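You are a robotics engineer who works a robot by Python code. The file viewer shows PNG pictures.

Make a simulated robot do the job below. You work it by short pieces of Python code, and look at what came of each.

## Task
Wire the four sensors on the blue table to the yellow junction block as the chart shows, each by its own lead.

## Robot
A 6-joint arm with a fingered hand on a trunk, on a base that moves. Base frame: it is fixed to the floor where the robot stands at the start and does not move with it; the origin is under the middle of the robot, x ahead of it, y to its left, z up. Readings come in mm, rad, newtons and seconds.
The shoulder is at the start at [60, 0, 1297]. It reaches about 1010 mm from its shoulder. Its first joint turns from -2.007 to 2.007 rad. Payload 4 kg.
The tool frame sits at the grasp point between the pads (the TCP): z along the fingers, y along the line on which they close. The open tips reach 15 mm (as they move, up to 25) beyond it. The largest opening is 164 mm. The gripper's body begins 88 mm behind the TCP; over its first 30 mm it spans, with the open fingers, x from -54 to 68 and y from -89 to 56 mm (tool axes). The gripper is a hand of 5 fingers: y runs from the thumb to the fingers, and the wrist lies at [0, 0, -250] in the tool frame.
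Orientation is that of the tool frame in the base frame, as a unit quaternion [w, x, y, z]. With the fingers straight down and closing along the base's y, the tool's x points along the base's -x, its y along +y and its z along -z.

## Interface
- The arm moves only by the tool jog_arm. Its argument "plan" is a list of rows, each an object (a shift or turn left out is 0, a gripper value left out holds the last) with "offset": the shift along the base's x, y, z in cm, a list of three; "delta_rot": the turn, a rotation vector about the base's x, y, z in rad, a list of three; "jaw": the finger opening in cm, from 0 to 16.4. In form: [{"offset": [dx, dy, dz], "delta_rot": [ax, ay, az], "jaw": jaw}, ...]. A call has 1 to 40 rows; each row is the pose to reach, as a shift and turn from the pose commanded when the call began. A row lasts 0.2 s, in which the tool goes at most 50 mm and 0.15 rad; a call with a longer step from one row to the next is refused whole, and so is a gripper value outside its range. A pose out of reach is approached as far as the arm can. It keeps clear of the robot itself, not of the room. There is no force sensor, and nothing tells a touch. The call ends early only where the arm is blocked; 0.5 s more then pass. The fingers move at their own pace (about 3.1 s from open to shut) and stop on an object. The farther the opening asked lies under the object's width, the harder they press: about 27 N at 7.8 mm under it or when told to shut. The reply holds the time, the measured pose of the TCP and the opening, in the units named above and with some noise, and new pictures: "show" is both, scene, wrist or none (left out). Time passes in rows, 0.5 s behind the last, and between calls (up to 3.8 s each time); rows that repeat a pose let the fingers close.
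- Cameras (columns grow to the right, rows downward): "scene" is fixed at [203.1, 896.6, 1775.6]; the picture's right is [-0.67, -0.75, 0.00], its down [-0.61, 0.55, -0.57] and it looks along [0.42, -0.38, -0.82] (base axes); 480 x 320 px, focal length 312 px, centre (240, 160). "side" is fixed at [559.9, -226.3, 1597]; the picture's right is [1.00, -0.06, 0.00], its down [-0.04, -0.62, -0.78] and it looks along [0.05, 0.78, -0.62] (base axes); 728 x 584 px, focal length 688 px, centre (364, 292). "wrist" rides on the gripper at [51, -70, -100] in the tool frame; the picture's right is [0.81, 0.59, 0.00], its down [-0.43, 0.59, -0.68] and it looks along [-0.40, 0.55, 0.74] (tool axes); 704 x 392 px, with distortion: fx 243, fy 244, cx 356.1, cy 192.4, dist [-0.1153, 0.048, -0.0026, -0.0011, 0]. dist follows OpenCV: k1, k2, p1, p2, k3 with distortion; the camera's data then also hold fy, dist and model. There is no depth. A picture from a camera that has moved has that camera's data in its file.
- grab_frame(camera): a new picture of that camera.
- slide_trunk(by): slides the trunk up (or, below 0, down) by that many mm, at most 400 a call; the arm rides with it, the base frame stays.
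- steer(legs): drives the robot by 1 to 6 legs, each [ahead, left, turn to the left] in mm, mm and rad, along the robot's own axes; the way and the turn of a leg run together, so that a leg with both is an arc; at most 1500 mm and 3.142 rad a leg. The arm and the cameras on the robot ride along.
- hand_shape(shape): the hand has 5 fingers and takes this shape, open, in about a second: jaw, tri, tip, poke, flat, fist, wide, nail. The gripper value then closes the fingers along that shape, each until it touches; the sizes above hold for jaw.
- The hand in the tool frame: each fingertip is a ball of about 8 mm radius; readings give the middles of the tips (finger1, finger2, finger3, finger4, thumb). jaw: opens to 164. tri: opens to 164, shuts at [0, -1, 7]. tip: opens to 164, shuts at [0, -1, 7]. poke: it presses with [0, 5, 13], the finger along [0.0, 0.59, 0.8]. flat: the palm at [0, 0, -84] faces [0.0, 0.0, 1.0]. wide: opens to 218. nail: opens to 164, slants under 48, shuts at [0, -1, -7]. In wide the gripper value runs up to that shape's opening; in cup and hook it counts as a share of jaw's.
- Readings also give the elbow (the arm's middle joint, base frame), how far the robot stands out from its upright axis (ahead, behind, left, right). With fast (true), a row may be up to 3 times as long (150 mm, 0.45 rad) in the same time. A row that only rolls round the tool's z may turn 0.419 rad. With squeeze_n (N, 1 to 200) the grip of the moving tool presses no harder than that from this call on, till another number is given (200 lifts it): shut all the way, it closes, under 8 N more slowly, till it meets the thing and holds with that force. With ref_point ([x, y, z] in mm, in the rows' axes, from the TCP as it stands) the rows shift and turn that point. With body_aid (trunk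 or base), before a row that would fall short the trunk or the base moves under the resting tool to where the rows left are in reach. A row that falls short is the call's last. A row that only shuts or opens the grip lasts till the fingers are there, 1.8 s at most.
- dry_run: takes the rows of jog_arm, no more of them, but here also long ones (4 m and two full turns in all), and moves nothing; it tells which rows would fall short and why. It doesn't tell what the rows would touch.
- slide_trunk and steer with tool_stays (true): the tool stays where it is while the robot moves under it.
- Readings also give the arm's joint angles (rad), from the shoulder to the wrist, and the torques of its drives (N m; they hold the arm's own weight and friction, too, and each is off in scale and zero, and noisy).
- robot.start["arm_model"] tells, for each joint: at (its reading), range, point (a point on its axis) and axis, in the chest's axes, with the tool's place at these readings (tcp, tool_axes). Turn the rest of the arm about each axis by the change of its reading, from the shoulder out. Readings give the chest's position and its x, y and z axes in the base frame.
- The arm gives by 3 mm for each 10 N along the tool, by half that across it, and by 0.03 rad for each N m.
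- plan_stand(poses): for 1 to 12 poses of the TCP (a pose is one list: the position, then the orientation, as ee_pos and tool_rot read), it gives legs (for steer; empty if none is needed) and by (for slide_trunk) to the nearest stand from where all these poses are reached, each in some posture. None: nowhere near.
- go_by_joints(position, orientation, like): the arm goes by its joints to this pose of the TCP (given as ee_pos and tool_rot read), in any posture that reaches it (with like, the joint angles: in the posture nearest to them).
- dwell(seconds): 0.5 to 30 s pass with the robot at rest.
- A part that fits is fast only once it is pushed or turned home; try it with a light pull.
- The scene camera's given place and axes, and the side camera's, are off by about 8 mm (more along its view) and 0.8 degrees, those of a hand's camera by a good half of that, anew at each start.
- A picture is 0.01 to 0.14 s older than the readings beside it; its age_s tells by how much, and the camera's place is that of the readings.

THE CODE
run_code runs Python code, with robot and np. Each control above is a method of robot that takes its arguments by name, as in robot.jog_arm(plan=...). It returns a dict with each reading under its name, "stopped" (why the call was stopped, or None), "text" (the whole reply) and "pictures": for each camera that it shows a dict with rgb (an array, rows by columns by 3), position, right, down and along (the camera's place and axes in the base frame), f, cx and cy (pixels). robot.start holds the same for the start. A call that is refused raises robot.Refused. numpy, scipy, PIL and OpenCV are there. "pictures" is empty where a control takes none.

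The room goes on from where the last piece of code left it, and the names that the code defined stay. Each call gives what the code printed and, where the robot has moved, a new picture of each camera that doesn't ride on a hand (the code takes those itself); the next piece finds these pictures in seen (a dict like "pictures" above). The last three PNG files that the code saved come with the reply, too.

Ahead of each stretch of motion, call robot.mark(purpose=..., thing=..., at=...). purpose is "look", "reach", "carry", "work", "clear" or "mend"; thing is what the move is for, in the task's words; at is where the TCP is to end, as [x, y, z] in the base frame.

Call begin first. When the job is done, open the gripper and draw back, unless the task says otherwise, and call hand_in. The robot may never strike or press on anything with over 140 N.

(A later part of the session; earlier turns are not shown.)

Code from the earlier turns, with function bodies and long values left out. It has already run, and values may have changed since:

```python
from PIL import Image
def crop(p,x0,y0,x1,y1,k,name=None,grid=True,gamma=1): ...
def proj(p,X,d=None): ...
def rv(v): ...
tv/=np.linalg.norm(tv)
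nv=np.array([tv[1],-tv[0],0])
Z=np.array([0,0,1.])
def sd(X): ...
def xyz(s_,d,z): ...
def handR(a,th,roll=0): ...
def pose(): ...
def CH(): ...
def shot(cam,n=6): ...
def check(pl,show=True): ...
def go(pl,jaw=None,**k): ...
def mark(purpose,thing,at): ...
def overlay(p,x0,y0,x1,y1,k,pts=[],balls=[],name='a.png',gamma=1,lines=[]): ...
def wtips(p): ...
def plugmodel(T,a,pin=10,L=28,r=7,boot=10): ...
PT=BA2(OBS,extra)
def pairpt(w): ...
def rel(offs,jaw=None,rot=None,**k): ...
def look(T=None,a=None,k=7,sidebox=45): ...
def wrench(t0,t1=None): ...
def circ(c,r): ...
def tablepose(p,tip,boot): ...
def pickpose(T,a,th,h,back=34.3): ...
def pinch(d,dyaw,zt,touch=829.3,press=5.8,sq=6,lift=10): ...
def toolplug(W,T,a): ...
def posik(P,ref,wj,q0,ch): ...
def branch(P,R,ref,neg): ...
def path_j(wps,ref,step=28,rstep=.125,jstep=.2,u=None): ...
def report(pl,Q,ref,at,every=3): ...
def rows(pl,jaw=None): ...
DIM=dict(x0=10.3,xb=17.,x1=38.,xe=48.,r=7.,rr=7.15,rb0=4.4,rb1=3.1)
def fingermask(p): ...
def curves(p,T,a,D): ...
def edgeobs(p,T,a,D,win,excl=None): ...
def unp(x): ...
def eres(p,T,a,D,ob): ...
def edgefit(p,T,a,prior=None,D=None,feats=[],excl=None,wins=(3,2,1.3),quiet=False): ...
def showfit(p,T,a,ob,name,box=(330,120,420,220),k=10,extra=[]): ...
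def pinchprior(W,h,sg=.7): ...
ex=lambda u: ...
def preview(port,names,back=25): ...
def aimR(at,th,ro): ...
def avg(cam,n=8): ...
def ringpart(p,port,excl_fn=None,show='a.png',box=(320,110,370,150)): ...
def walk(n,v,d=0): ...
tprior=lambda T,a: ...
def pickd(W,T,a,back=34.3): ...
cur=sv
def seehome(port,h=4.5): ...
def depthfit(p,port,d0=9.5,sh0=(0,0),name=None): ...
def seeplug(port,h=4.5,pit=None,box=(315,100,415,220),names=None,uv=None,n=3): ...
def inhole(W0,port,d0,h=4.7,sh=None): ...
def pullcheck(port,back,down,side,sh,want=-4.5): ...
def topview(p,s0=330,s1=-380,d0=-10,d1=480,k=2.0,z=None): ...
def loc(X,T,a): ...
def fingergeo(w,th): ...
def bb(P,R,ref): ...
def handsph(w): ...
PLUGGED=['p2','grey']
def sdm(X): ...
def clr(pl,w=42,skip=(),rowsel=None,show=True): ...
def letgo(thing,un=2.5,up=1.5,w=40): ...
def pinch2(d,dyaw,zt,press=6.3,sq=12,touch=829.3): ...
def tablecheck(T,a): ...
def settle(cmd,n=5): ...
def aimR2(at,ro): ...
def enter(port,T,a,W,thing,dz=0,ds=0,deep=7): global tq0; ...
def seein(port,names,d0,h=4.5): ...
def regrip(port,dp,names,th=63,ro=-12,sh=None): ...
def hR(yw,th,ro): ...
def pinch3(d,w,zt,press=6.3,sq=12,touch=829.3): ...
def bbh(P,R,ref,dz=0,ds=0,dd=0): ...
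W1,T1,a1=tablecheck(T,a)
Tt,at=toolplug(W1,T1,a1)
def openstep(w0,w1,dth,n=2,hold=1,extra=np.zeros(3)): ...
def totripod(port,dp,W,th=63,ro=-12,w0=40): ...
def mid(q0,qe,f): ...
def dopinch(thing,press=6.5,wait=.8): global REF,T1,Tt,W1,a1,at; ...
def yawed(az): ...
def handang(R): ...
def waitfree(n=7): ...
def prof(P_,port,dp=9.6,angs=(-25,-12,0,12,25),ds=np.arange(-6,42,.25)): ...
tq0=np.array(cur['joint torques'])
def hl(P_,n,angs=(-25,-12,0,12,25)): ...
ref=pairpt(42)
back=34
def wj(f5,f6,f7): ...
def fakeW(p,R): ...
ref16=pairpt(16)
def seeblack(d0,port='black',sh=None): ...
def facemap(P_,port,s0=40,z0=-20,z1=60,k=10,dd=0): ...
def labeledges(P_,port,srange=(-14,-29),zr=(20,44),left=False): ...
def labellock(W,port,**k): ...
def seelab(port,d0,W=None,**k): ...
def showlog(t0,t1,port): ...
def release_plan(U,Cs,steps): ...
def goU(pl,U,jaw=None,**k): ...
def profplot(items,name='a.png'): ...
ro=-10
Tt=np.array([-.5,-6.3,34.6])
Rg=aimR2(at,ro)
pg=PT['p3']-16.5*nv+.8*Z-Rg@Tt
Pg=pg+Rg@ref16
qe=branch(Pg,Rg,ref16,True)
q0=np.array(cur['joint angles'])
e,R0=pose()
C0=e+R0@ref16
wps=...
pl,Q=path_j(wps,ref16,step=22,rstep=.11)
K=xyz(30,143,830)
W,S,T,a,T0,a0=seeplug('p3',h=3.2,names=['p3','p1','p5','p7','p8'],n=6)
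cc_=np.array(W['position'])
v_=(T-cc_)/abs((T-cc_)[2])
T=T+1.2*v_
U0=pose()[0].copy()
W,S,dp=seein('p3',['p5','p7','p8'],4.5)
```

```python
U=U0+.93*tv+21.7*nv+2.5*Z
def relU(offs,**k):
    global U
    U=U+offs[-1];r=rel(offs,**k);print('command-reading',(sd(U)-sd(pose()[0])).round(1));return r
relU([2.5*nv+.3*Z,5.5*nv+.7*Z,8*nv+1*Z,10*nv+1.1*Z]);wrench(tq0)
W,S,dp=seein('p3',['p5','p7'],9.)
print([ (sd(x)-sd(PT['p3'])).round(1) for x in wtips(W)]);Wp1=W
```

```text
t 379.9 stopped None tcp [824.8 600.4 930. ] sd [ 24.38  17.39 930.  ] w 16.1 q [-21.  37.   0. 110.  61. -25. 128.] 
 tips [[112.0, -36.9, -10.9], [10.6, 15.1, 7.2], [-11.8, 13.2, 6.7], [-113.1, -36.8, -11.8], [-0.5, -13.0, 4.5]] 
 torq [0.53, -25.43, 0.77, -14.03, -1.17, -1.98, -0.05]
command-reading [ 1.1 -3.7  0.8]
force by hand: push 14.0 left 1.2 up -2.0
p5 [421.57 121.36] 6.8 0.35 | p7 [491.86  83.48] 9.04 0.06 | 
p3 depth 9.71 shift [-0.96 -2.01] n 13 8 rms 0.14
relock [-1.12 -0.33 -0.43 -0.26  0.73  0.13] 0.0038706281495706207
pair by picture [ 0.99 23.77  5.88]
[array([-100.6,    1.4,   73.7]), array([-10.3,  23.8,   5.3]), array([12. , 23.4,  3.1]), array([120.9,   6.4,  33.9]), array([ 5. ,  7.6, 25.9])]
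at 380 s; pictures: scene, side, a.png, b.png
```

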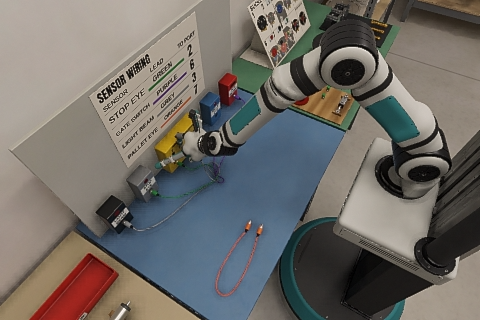

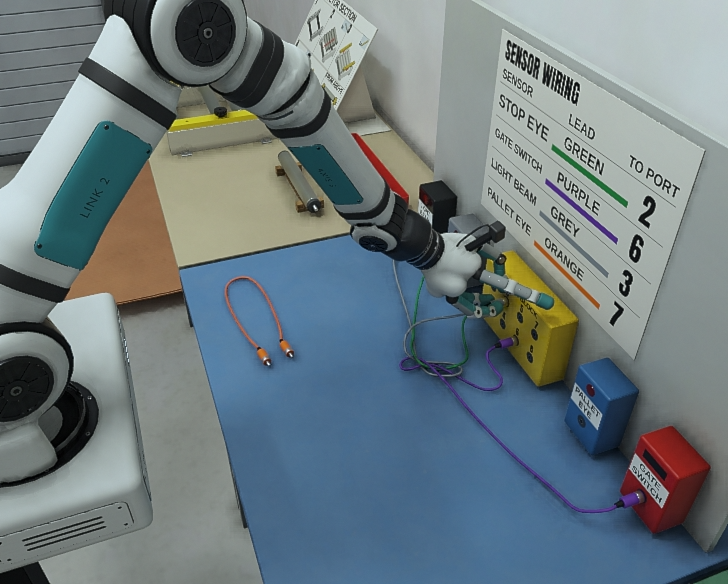

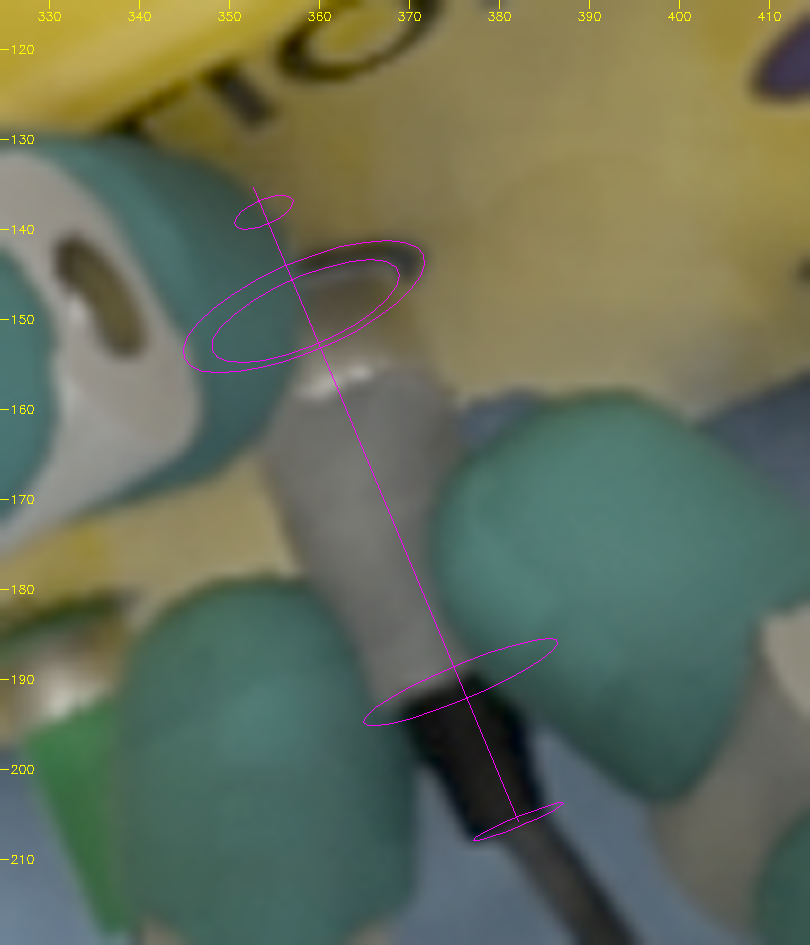

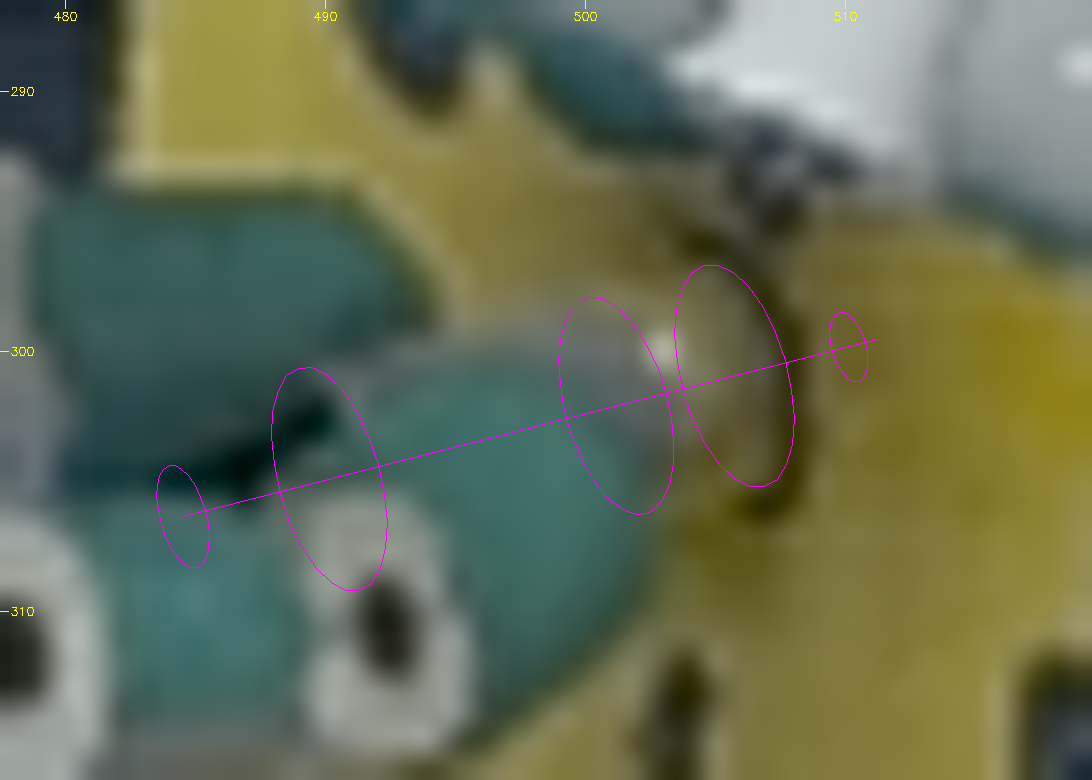

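```python
relU([-3*nv-.3*Z,-6.3*nv-.7*Z-.3*tv,-8.3*nv-1*Z-.5*tv]);wrench(tq0)
W,S,dp=seein('p3',['p5','p7'],9.5)
print([ (sd(x)-sd(PT['p3'])).round(1) for x in wtips(W)]);Wp2=W;Sp2=shot('side',12)
print(sd(U+pose()[1]@pairpt(16))-sd(PT['p3']))
```

```text
t 381.0 stopped None tcp [822.2 599.9 929. ] sd [ 24.66  20.02 929.  ] w 16.0 q [-21.  37.   0. 111.  58. -26. 131.] 
 tips [[112.0, -36.9, -10.9], [10.7, 12.8, 6.6], [-11.1, 12.1, 7.5], [-113.1, -36.8, -11.8], [-0.1, -15.1, 6.3]] 
 torq [-0.26, -24.45, 0.94, -8.48, -0.39, -1.38, -0.05]
command-reading [0.3 1.9 0.8]
force by hand: push -0.4 left -1.1 up 2.1
p5 [420.25 114.11] 9.35 0.05 | p7 [490.26  80.09] 9.44 0.06 | 
relock [ 1.57  0.18 -1.49 -0.01 -0.62  1.64] 0.03289059847617182
p3 depth 10.88 shift [-0.07 -0.07] n 14 12 rms 0.13
pair by picture [ 0.51 23.99  4.11]
[array([-100.3,    4.4,   72.8]), array([-9.7, 25.2,  6.4]), array([11.7, 24.5,  2.5]), array([121.2,   9.5,  33.2]), array([ 5. ,  7.6, 25.5])]
[ 1.08 27.53  5.25]
at 381 s; pictures: scene, side, a.png, b.png
```

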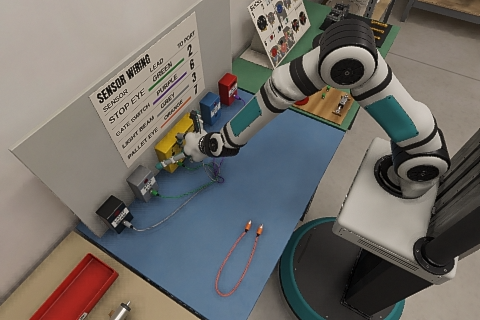

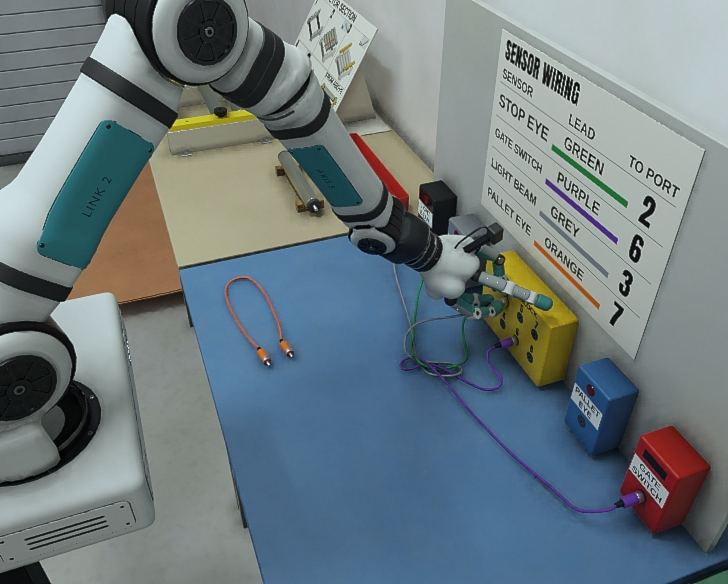

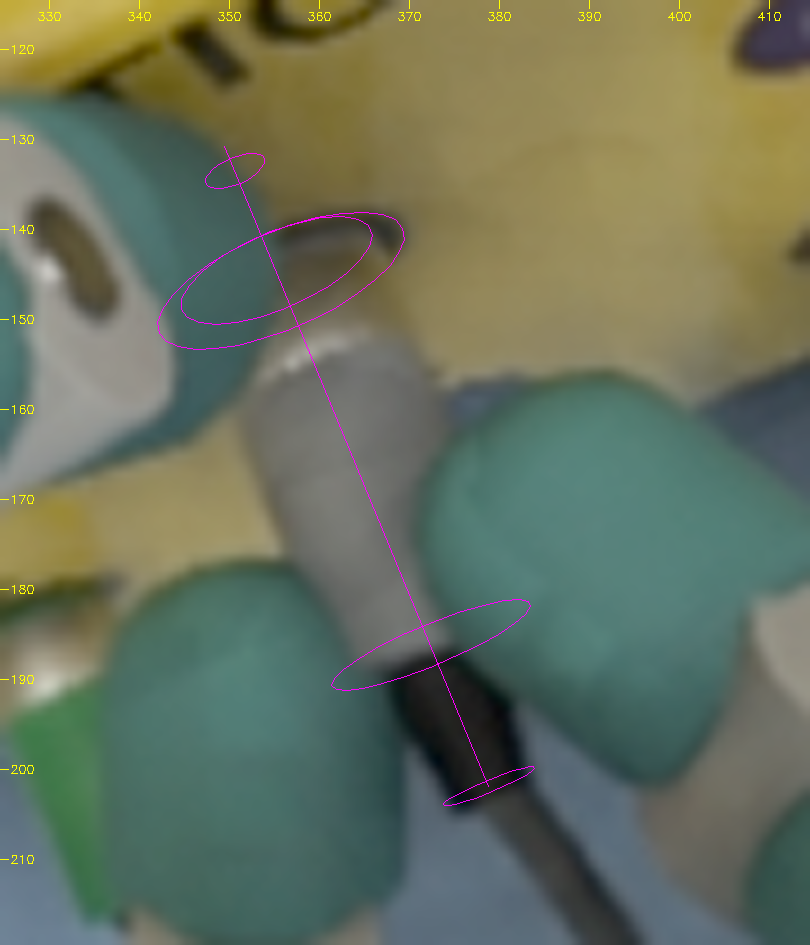

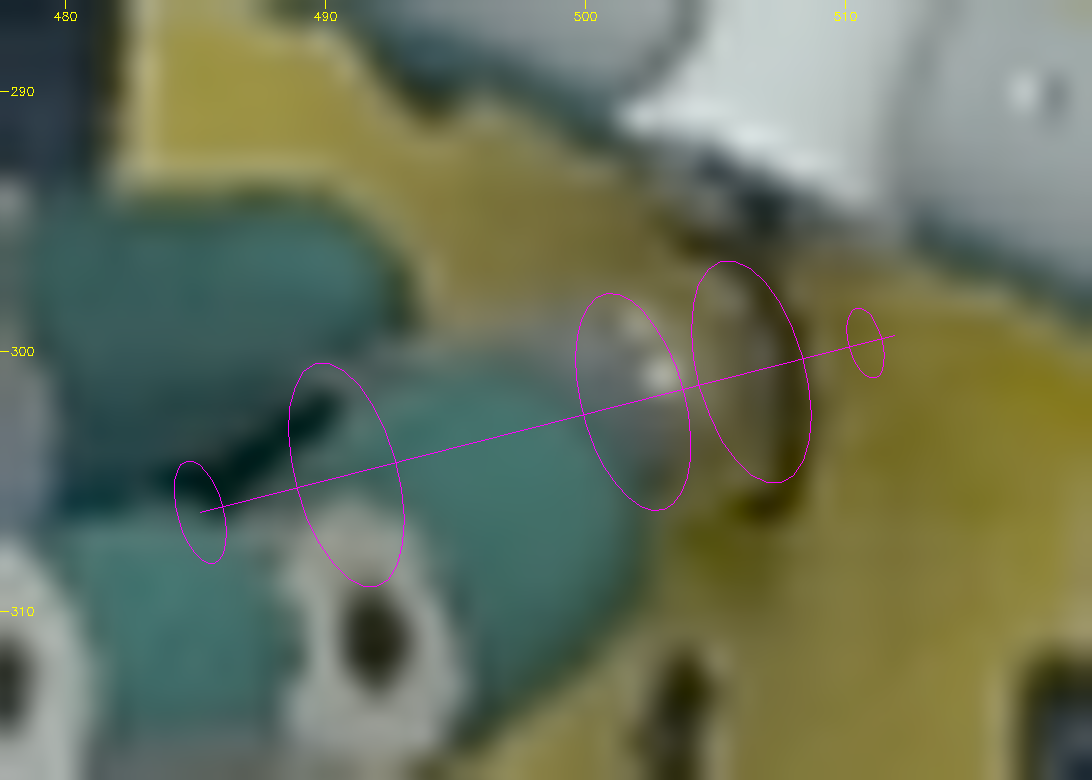

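```python
Cs=PT['p3']+.7*tv-24.3*nv+1.5*Z
steps=[(7,18,.5),(14,23,.85),(19.5,29,1),(23.5,35,1),(25.5,41,1),(25.5,41,1)]
pl,jw=release_plan(U,Cs,steps);check(pl);clr(pl,jw)
mark('clear','grey lead plug in port 3',pl[-1][0])
goU(pl,U,jw,squeeze_n=1)
ok=waitfree()
W,S,dp=seein('p3',['p5','p7','p1'],9.5)
print([ (sd(x)-sd(PT['p3'])).round(1) for x in wtips(W)]);Wp3=W;Sp3=shot('side',12)
u,v=proj(S,PT['p3']-6*nv).astype(int)
Image.fromarray(np.hstack([crop(P_,u-12,v-10,u+12,v+10,28,gamma=.7) for P_ in (Sp2,Sp3)])).save('c.png')
```

```text
rows 6 margin deg 10.7 err 0.0 max dq 0.26 min|j6| 34.0 end q [-22.  46.   0. 117.  27. -59. 161.] wrist min d,z 230.0 1000.0
clear: {'block': (0.1, 0, 'th'), 'grey': (20.2, 0, 'f4')}
t 382.7 stopped None tcp [820.2 600.4 935.9] sd [ 25.72  21.79 935.9 ] w 44.8 q [-21.  45.   0. 117.  27. -59. 162.] 
 tips [[112.0, -36.9, -10.9], [13.2, 24.6, 4.8], [-11.6, 26.0, 4.4], [-113.1, -36.8, -11.8], [0.0, -28.5, 7.0]] 
 torq [-1.5, -23.75, 0.8, -6.89, -0.26, -1.64, -0.12]
 miss [-1.09 -0.59  0.91] [ 0.01  0.37 -0.03]
382.7 12.4 [13.2 24.6  4.8] [-11.6  26.    4.4] [  0.  -28.5   7. ] 44.8
383.4 11.0 [11.4 25.1  5.6] [-10.5  24.1   5.6] [  0.4 -28.9   6.5] 41.8
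384.1 11.7 [12.9 22.9  6.2] [-10.5  24.1   5.6] [  0.4 -28.9   6.5] 40.1
384.8 5.8 [ 2.2 11.1 -1.1] [-9.3 24.5  4.6] [  0.3 -28.2   6.2] 39.2
385.5 13.0 [16.4 29.   7.8] [-9.6 21.   5.2] [  0.3 -28.2   6.2] 40.2
386.2 17.1 [17.  24.7  6.8] [-17.2  22.7   6.5] [ -0.3 -28.7   6.4] 41.6
p5 [435.83 140.97] 9.08 0.02 | p7 [504.9  114.16] 9.15 0.05 | p1 [318.39 186.87] 8.98 0.04 | 
relock [ 0.05 -0.86  0.11  0.7   0.27  2.61] 0.09804810299766588
p3 depth 9.47 shift [0.08 0.14] n 21 15 rms 0.1
pair by picture [ 0.15 22.78  1.57]
[array([-98.9,  22.5,  83.6]), array([-16.8,  23.1,   3.6]), array([17.2, 23.6, -0.5]), array([122.5,  28. ,  43.7]), array([ 9.6, 10.2, 51.4])]
at 386 s; pictures: scene, side, a.png, b.png, c.png
```

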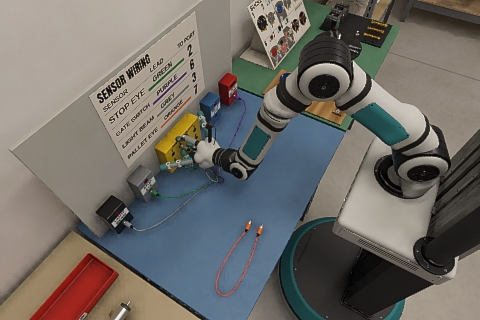

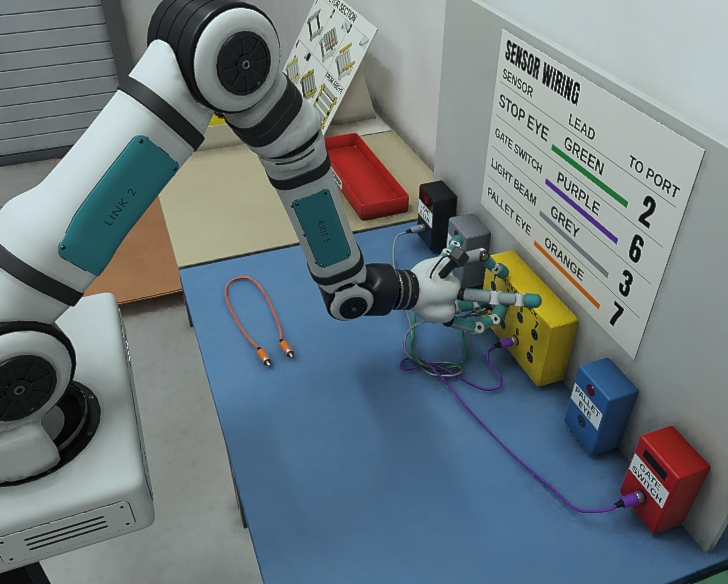

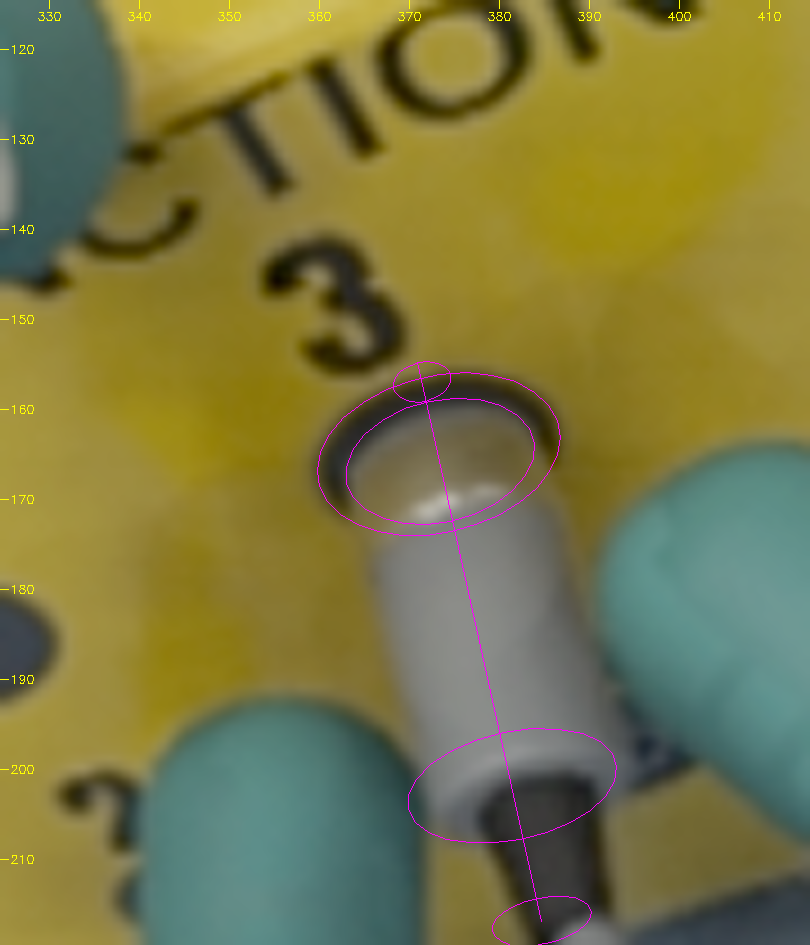

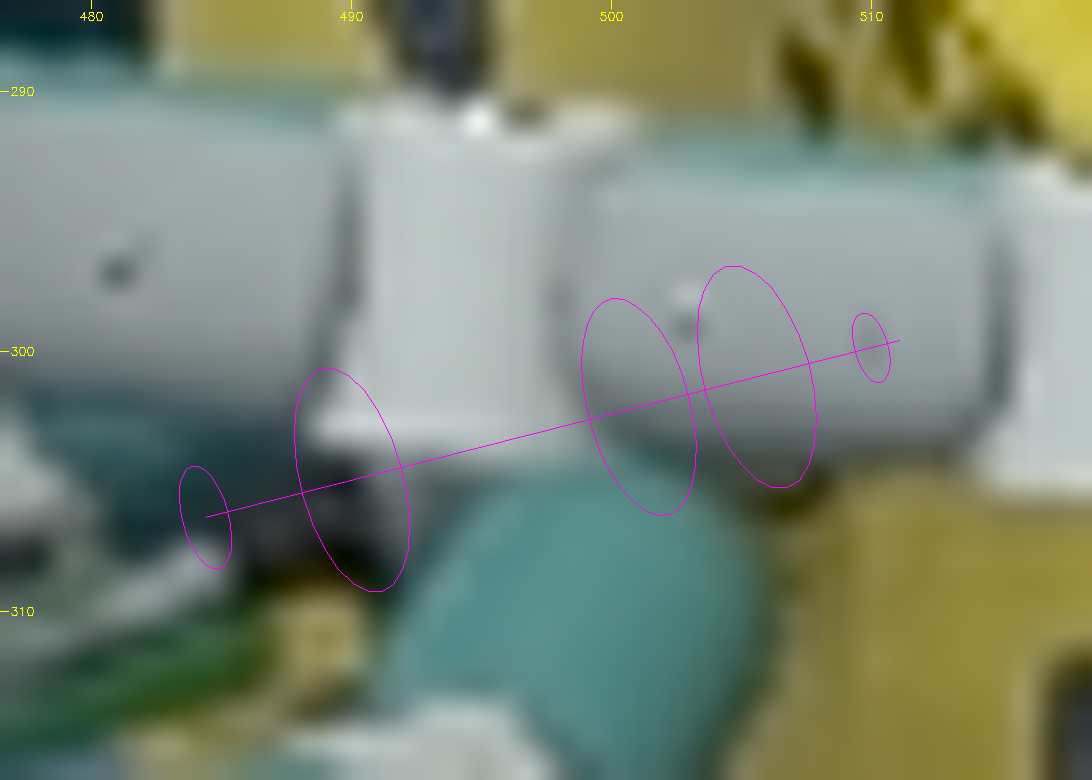

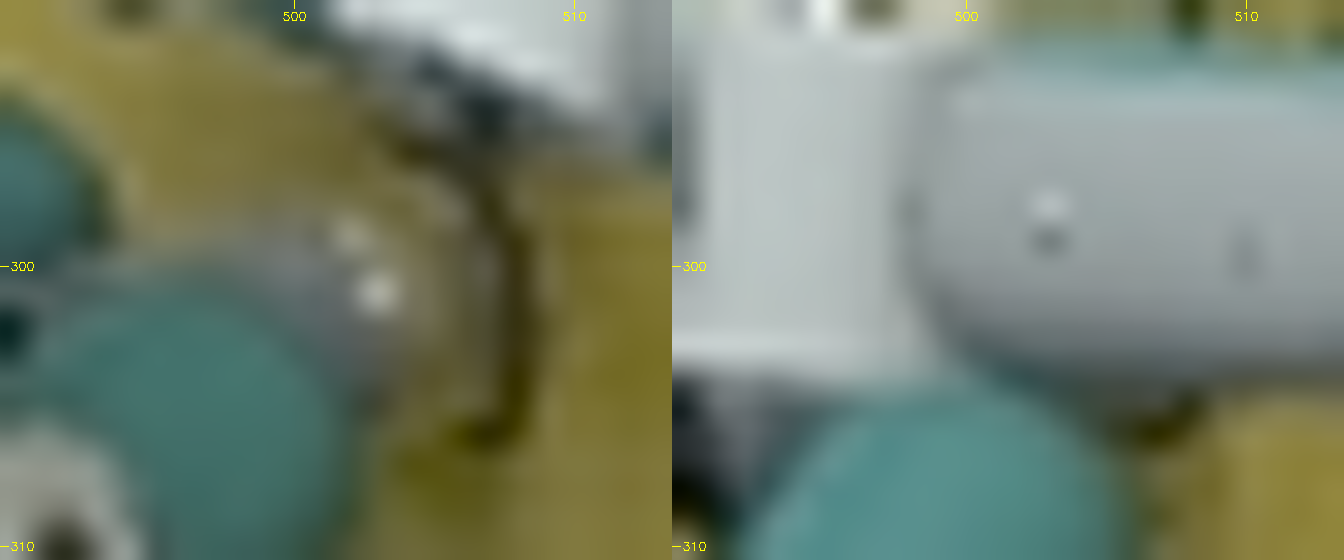

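```python
PLUGGED.append('p3');DIM['chroma']=1
S=shot('side',10)
TO2,aO2=tablepose(S,(294,358.5),(281.5,339.5));TO1,aO1=tablepose(S,(269.5,366.5),(257.8,347.5))
TO2,aO2,ob=edgefit(S,TO2,aO2,prior=tprior,wins=(4,3,2,1.3));TO1,aO1,ob=edgefit(S,TO1,aO1,prior=tprior,wins=(4,3,2,1.3))
overlay(S,245,328,305,375,18,lines=plugmodel(TO2,aO2)+plugmodel(TO1,aO1),name='a.png',gamma=.7)
Image.fromarray(topview(S,420,-250,-10,480,2.)).save('b.png')
for az in(-85,-110,-135,-160,175,150):
    a_=rv(Z*np.radians(az))@nv;P_=xyz(135,360,842)
    print(az,[ (dz,bbh(P_,handR(a_,np.radians(49.5)),ref,dz)[0]) for dz in(0,140,280,400)])
print(CH()[0],sd(CH()[0]))
```

```text
tip [100.94 330.59 827.8 ] len 51.6 az rel -82.5
tip [ 96.52 372.12 827.8 ] len 50.4 az rel -82.3
fit: tip [103.82 332.59 827.6 ] yaw -82.6 pitch -0.0 n 58 rms 0.26 sig [0.46 0.43 0.1 ] [0.88 0.17]
fit: tip [ 98.13 371.95 827.6 ] yaw -82.3 pitch -0.0 n 57 rms 0.27 sig [0.44 0.42 0.1 ] [0.85 0.17]
-85 [(0, [-56, 49, 100, -29, 75, -19]), (140, [-56, 69, 89, -31, 68, -15]), (280, [-56, 91, 68, -31, 67, -14]), (400, [-56, 118, 31, -29, 75, -19])]
Traceback (most recent call last):
  File "code268", line 9, in <module>
    print(az,[ (dz,bbh(P_,handR(a_,np.radians(49.5)),ref,dz)[0]) for dz in(0,140,280,400)])
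                   ~~~~~~~~~~~~~~~~~~~~~~~~~~~~~~~~~~~~~~~~~^^^
TypeError: 'NoneType' object is not subscriptable
at 386 s; pictures: a.png, b.png
```

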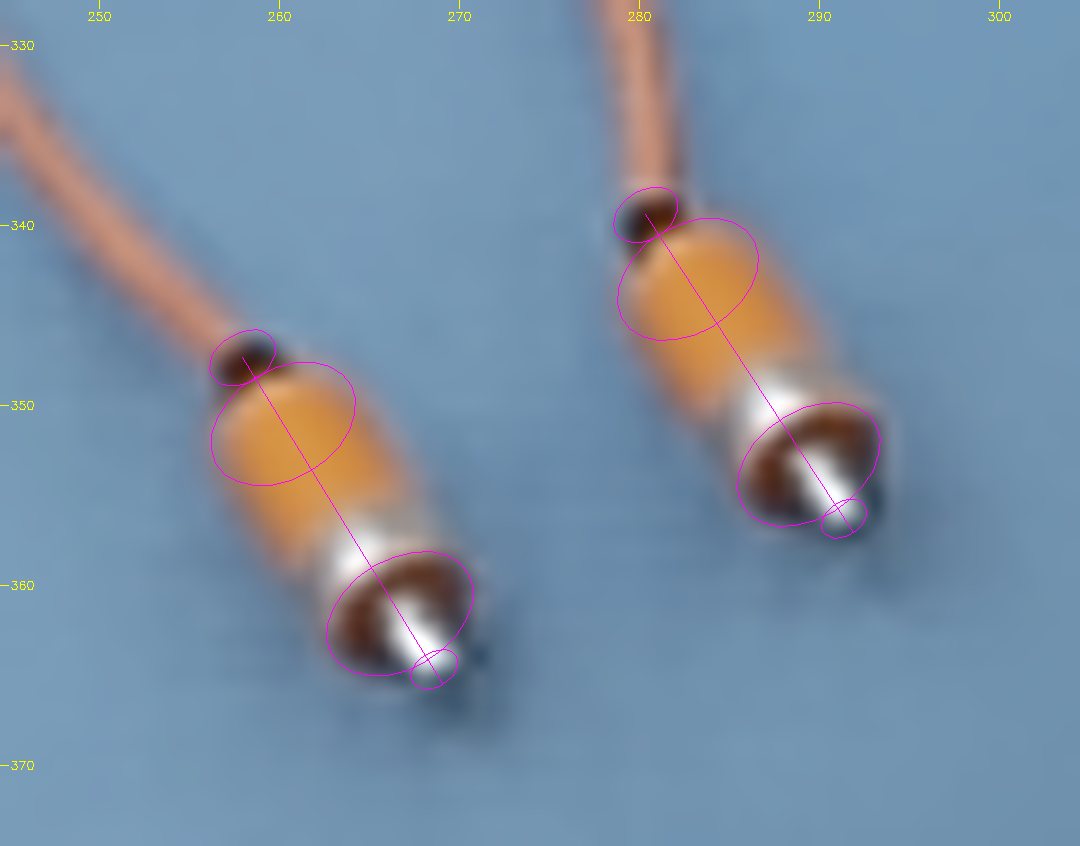

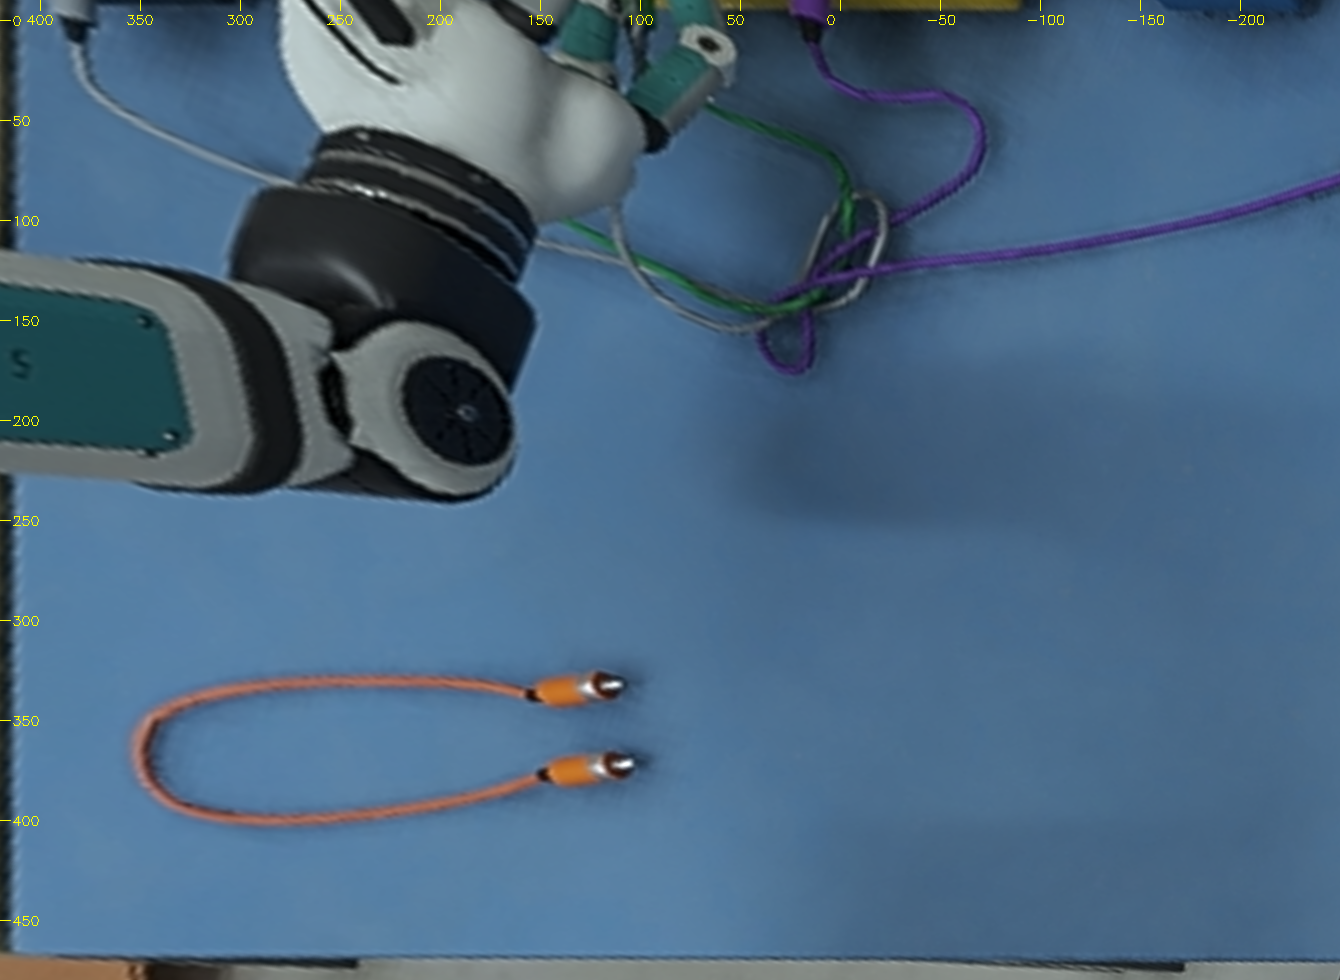

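```python
for az in(-83,-100,-115,-135,-160,175,150,120):
    a_=rv(Z*np.radians(az))@nv;P_=xyz(135,360,842)
    print(az,[ (dz,(bbh(P_,handR(a_,np.radians(49.5)),ref,dz) or [None])[0]) for dz in(0,100,200)])
print(CH()[0],sd(CH()[0]))
pts=np.array([[151,338],[200,331],[250,330],[300,335],[335,345],[351,365],[340,387],[310,398],[270,400],[200,392],[146,378.]]);print(np.linalg.norm(np.diff(pts,axis=0),axis=1).sum())
for n in('p7','blue'):
  for ro in(-30,-20,-10,0,10):
    print(n,ro,[[bbh(PT[n]-24*nv,hR(0,th,ro),pairpt(w),dz)[1][3:] for th,w in((49.5,16),(75,41))] for dz in (0,100)])
```

```text
-83 [(0, [-57, 49, 101, -30, 75, -20]), (100, [-57, 63, 94, -32, 69, -16]), (200, [-57, 77, 82, -32, 66, -14])]
-100 [(0, [-52, 52, 94, -21, 81, -15]), (100, [-52, 65, 87, -21, 75, -13]), (200, [-52, 80, 75, -22, 72, -12])]
-115 [(0, [-48, 54, 90, -13, 84, -10]), (100, [-48, 67, 83, -13, 79, -9]), (200, [-48, 82, 71, -13, 76, -8])]
-135 [(0, [-42, 55, 88, -2, 87, -2]), (100, [-42, 68, 80, -2, 81, -2]), (200, [-42, 83, 68, -2, 79, -1])]
-160 [(0, [-34, 54, 89, 11, 85, 9]), (100, [-34, 67, 82, 11, 79, 7]), (200, [-34, 82, 70, 11, 77, 7])]
175 [(0, [-27, 51, 96, 24, 79, 17]), (100, [-27, 64, 89, 25, 73, 14]), (200, [-27, 79, 78, 25, 70, 13])]
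150 [(0, [-21, 46, 107, 39, 69, 22]), (100, [-21, 60, 100, 41, 63, 17]), (200, [-21, 75, 89, 43, 60, 14])]
120 [(0, [-15, 40, 123, 63, 56, 21]), (100, [-15, 56, 115, 69, 52, 11]), (200, [-15, 72, 104, 72, 51, 5])]
[ 189.   246.2 1153.2] [-129.08  728.83 1153.2 ]
434.6106678829964
p7 -30 [[[64, -38, 111], [25, -64, 143]], [[55, -42, 122], [24, -70, 146]]]
p7 -20 [[[56, -30, 124], [21, -62, 154]], [[45, -36, 136], [20, -69, 157]]]
p7 -10 [[[41, -24, 142], [16, -61, 166]], [[31, -32, 154], [15, -68, 168]]]
p7 0 [[[18, -21, 168], [11, -61, 177]], [[13, -30, 174], [10, -68, 179]]]
p7 10 [[[-8, -22, -162], [5, -61, -171]], [[-6, -31, -165], [5, -69, -170]]]
blue -30 [[[36, -37, 127], [5, -68, 148]], [[31, -43, 134], [4, -74, 149]]]
blue -20 [[[24, -31, 143], [0, -67, 159]], [[20, -38, 148], [0, -72, 159]]]
blue -10 [[[7, -27, 164], [-5, -65, 171]], [[5, -35, 165], [-5, -71, 170]]]
blue 0 [[[-15, -26, -172], [-10, -65, -178]], [[-12, -34, -176], [-10, -71, -179]]]
blue 10 [[[-35, -28, -149], [-15, -65, -167]], [[-28, -35, -157], [-15, -71, -168]]]
at 386 s; pictures: none, as the robot has not moved
```

```python
T,a=TO2,aO2
P,R1=pickpose(T,a,49.5,13,back);qe=branch(P,R1,ref,True);q0=np.array(cur['joint angles']);print(np.degrees(qe).round())
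e,R0=pose();C0=e+R0@ref
wps=[(C0-7*nv+11*Z+1.5*tv,q0[4:]),(C0-24*nv+34*Z+3*tv,wj(.02,-.1,.02)),(xyz(70,170,960),wj(.4,-.2,.3)),(xyz(130,300,915),wj(.87,.7,.85)),(P+20*Z-2*a,wj(1,1,1)),(P,qe[4:])]
pl,Q=path_j(wps,ref,step=28,jstep=.22)
report(pl,Q,ref,np.array([0,-np.cos(.864),np.sin(.864)]),3);clr(pl,42)
print(robot.dry_run(plan=rows(pl,42))['text'][:400])
```

```text
[-55.  50.   0.  97. 148. -76. 158.]
0 [ 22.  25. 919.] az 6.0 pitch 25.0 wrist [  32.  267. 1006.] q [-22.  44. 118.  26. -59. 161.]
3 [ 39.  88. 955.] az -2.0 pitch 22.0 wrist [  65.  322. 1057.] q [-29.  34. 127.  41. -57. 161.]
6 [ 68. 166. 960.] az -22.0 pitch 15.0 wrist [ 137.  377. 1090.] q [-42.  28. 128.  73. -56. 161.]
9 [101. 236. 948.] az -42.0 pitch 8.0 wrist [ 214.  409. 1102.] q [-53.  30. 122. 104. -61. 160.]
12 [127. 290. 921.] az -63.0 pitch 2.0 wrist [ 280.  402. 1095.] q [-57.  36. 111. 128. -69. 159.]
15 [141. 336. 873.] az -82.0 pitch -1.0 wrist [ 314.  367. 1061.] q [-56.  45. 100. 148. -75. 158.]
17 [140. 337. 842.] az -83.0 pitch 0.0 wrist [ 318.  360. 1027.] q [-55.  51.  97. 148. -76. 158.]
rows 18 margin 5.3
tips min d [24. 25. 26. 31. 12.] min z [900. 841. 843. 900. 882.]
clear: {'table': (12.5, 17, 'f3'), 'block': (14.7, 0, 'th'), 'plug_p3': (2.6, 0, 'f3')}
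every row is in reach
fingertips at the last pose, as now bent (base frame): [[393.0, 548.0, 899.0], [469.0, 611.0, 841.0], [500.0, 624.0, 842.0], [598.0, 641.0, 899.0], [499.0, 587.0, 882.0]]
at 386 s; pictures: scene, side
```

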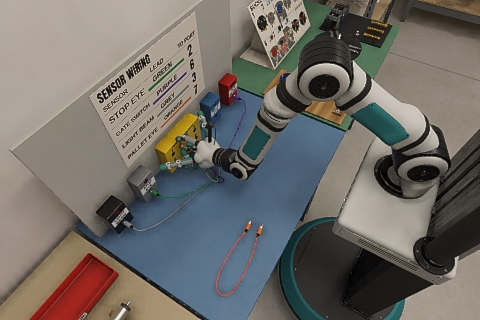

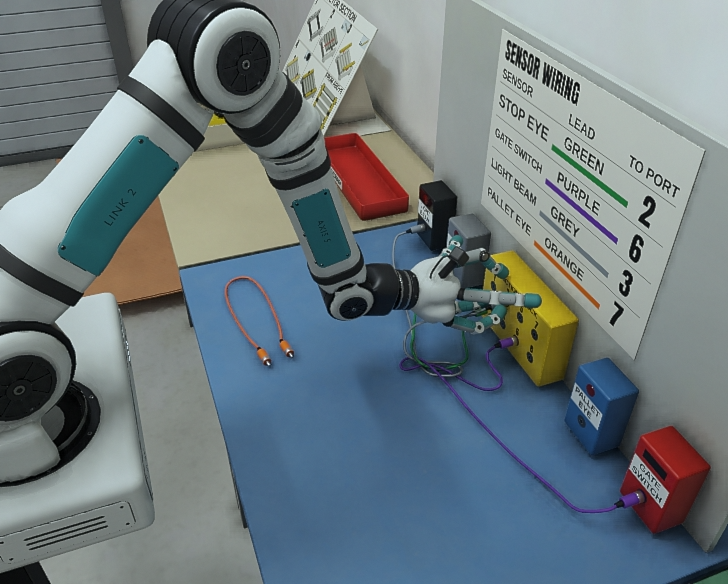

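```python
mark('reach','orange lead plug for PALLET EYE',pl[-1][0])
go(pl,42,squeeze_n=12)
W,S=look(T,a);T0,a0=T,a
T,a,ob=edgefit(W,T0,a0,prior=tprior,wins=(6,3,2,1.3));showfit(W,T,a,ob,'a.png',box=(340,130,420,220),k=11)
d,dyaw,zt=pickd(W,T,a,back)
S=shot('side',12);ims=[]
for n in ['p3','p2','p6','red']:
    H=PT[n]+9.6*nv;u,v=proj(S,H-20*nv).astype(int)
    ims.append(np.vstack([overlay(S,u-14,v-9,u+14,v+9,14,lines=plugmodel(H,nv)+[circ(H-18.2*nv,6.8),circ(PT[n],9)],name=None,gamma=.6),crop(S,u-14,v-9,u+14,v+9,14,gamma=.6)]))
Image.fromarray(np.hstack(ims)).save('b.png')
```

```text
t 390.2 stopped None tcp [488.6 608.3 863.4] sd [129.95 336.68 863.4 ] w 41.6 q [-55.  50.   0.  98. 148. -76. 158.] 
 tips [[112.0, -36.9, -10.9], [17.0, 24.7, 6.8], [-17.2, 22.7, 6.5], [-113.1, -36.8, -11.8], [-0.3, -28.7, 6.4]] 
 torq [-1.26, -24.8, 0.7, -6.09, -0.53, -0.94, -0.07]
 miss [-0.68 -0.17 -0.96] [-0.36 -0.04  0.04]
fit: tip [103.75 329.85 827.63] yaw -80.9 pitch -0.0 n 54 rms 0.21 sig [0.16 0.1  0.11] [0.3  0.17]
shift along 0.3 left 0.1 yaw 1.5 pair z 841.7 842.1
at 390 s; pictures: scene, side, a.png, b.png
```

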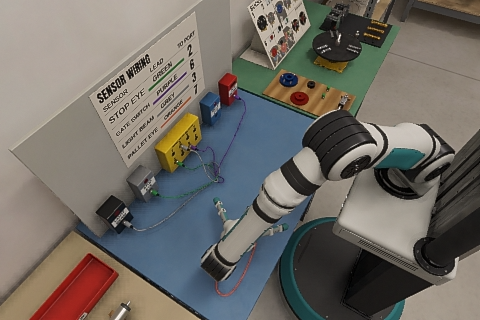

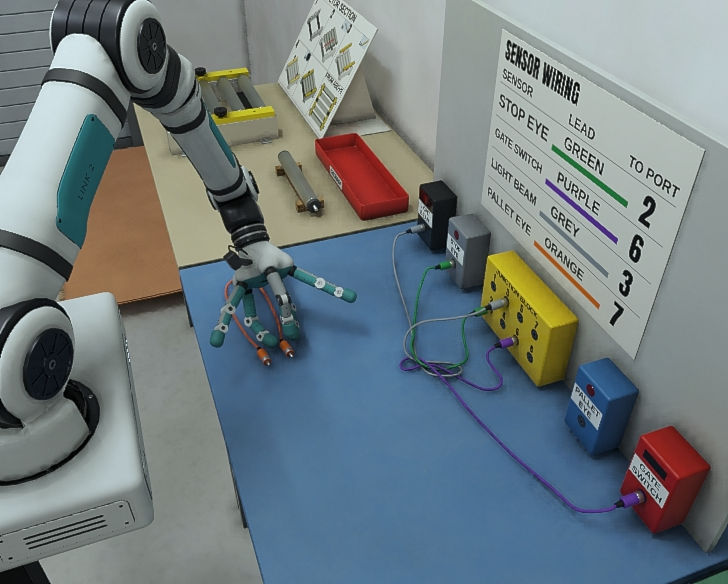

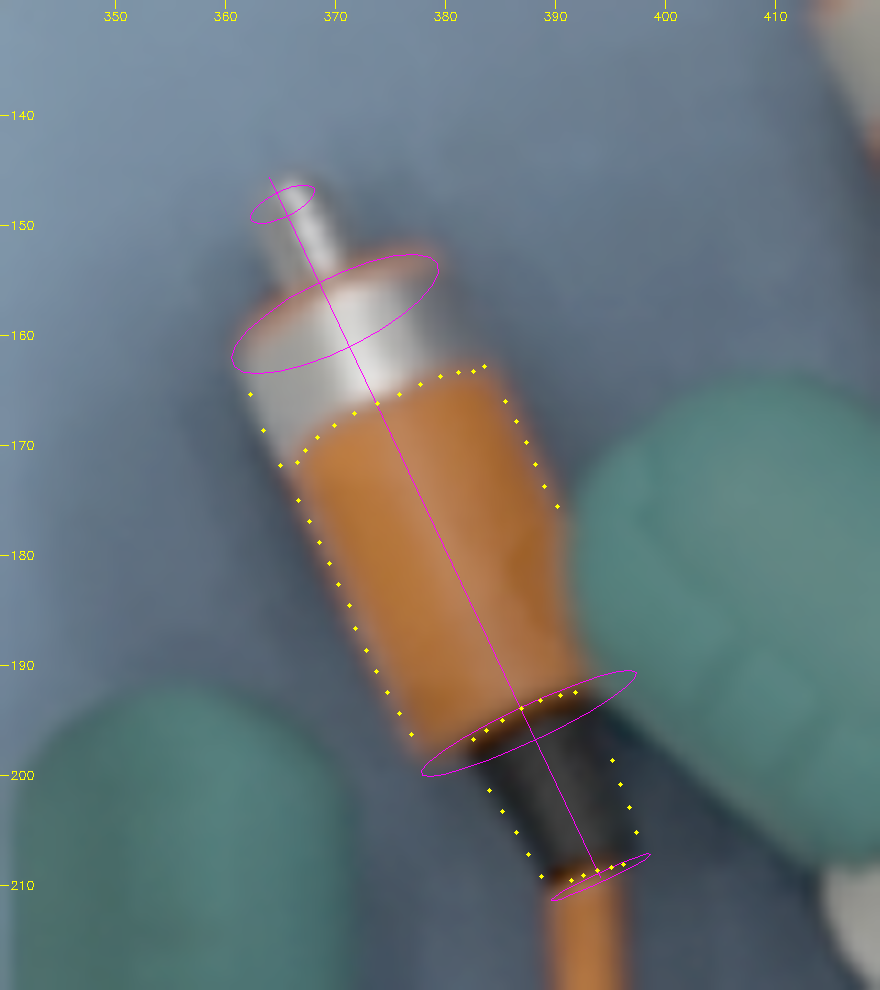

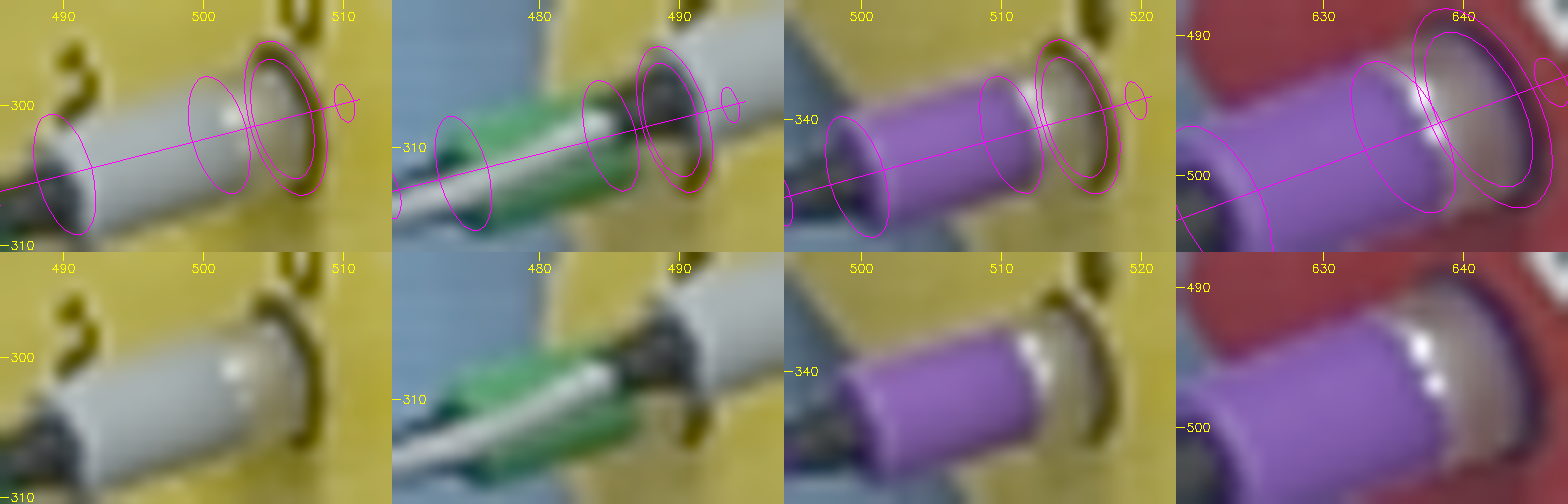

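```python
dopinch('orange lead plug for PALLET EYE',press=6.8)
```

```text
t 392.3 stopped None tcp [488.8 607.5 845. ] sd [129.12 336.72 845.  ] w 17.6 q [-55.  52.   0.  97. 147. -74. 159.] 
 tips [[104.7, -34.6, -5.5], [11.8, 6.7, 3.2], [-11.7, 6.3, 3.6], [-106.6, -34.4, -5.2], [-0.1, -4.5, 0.0]] 
 torq [-0.81, -24.6, 0.79, -6.02, -0.38, -1.06, -0.11]
t 392.9 stopped None tcp [488.8 607.5 845.4] sd [129.12 336.72 845.4 ] w 15.0 q [-55.  52.   0.  97. 147. -74. 159.] 
 tips [[109.4, -35.0, -6.6], [13.4, 13.3, 8.4], [-13.2, 13.7, 8.0], [-110.0, -36.2, -8.7], [0.0, -15.6, 6.8]] 
 torq [-1.12, -24.13, 0.71, -6.08, -0.31, -0.76, -0.13]
pair [131.55 337.26 829.8 ]
[(392.3, 17.6, [11.8, 6.7, 3.2], [-11.7, 6.3, 3.6], -106.6), (392.9, 15.0, [13.4, 13.3, 8.4], [-13.2, 13.7, 8.0], -110.0), (393.8, 16.3, [12.9, 13.7, 8.2], [-12.1, 13.9, 7.0], -112.4)]
fit: tip [100.5  331.48 827.65] yaw -80.4 pitch -0.0 n 44 rms 0.22 sig [0.2  0.11 0.12] [0.33 0.18]
tip in tool [-0.36 -5.27 34.04] theta 49.8 yaw -0.7 pinch behind tip 32.5 pair above axis 2.5 lat 0.4
pic-reading [0.29 0.48 0.11]
tip in tool [-0.36 -5.27 34.04] theta 49.8 yaw -0.7 pinch behind tip 32.5 pair above axis 2.5 lat 0.4
at 394 s; pictures: scene, side, a.png, b.png
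```

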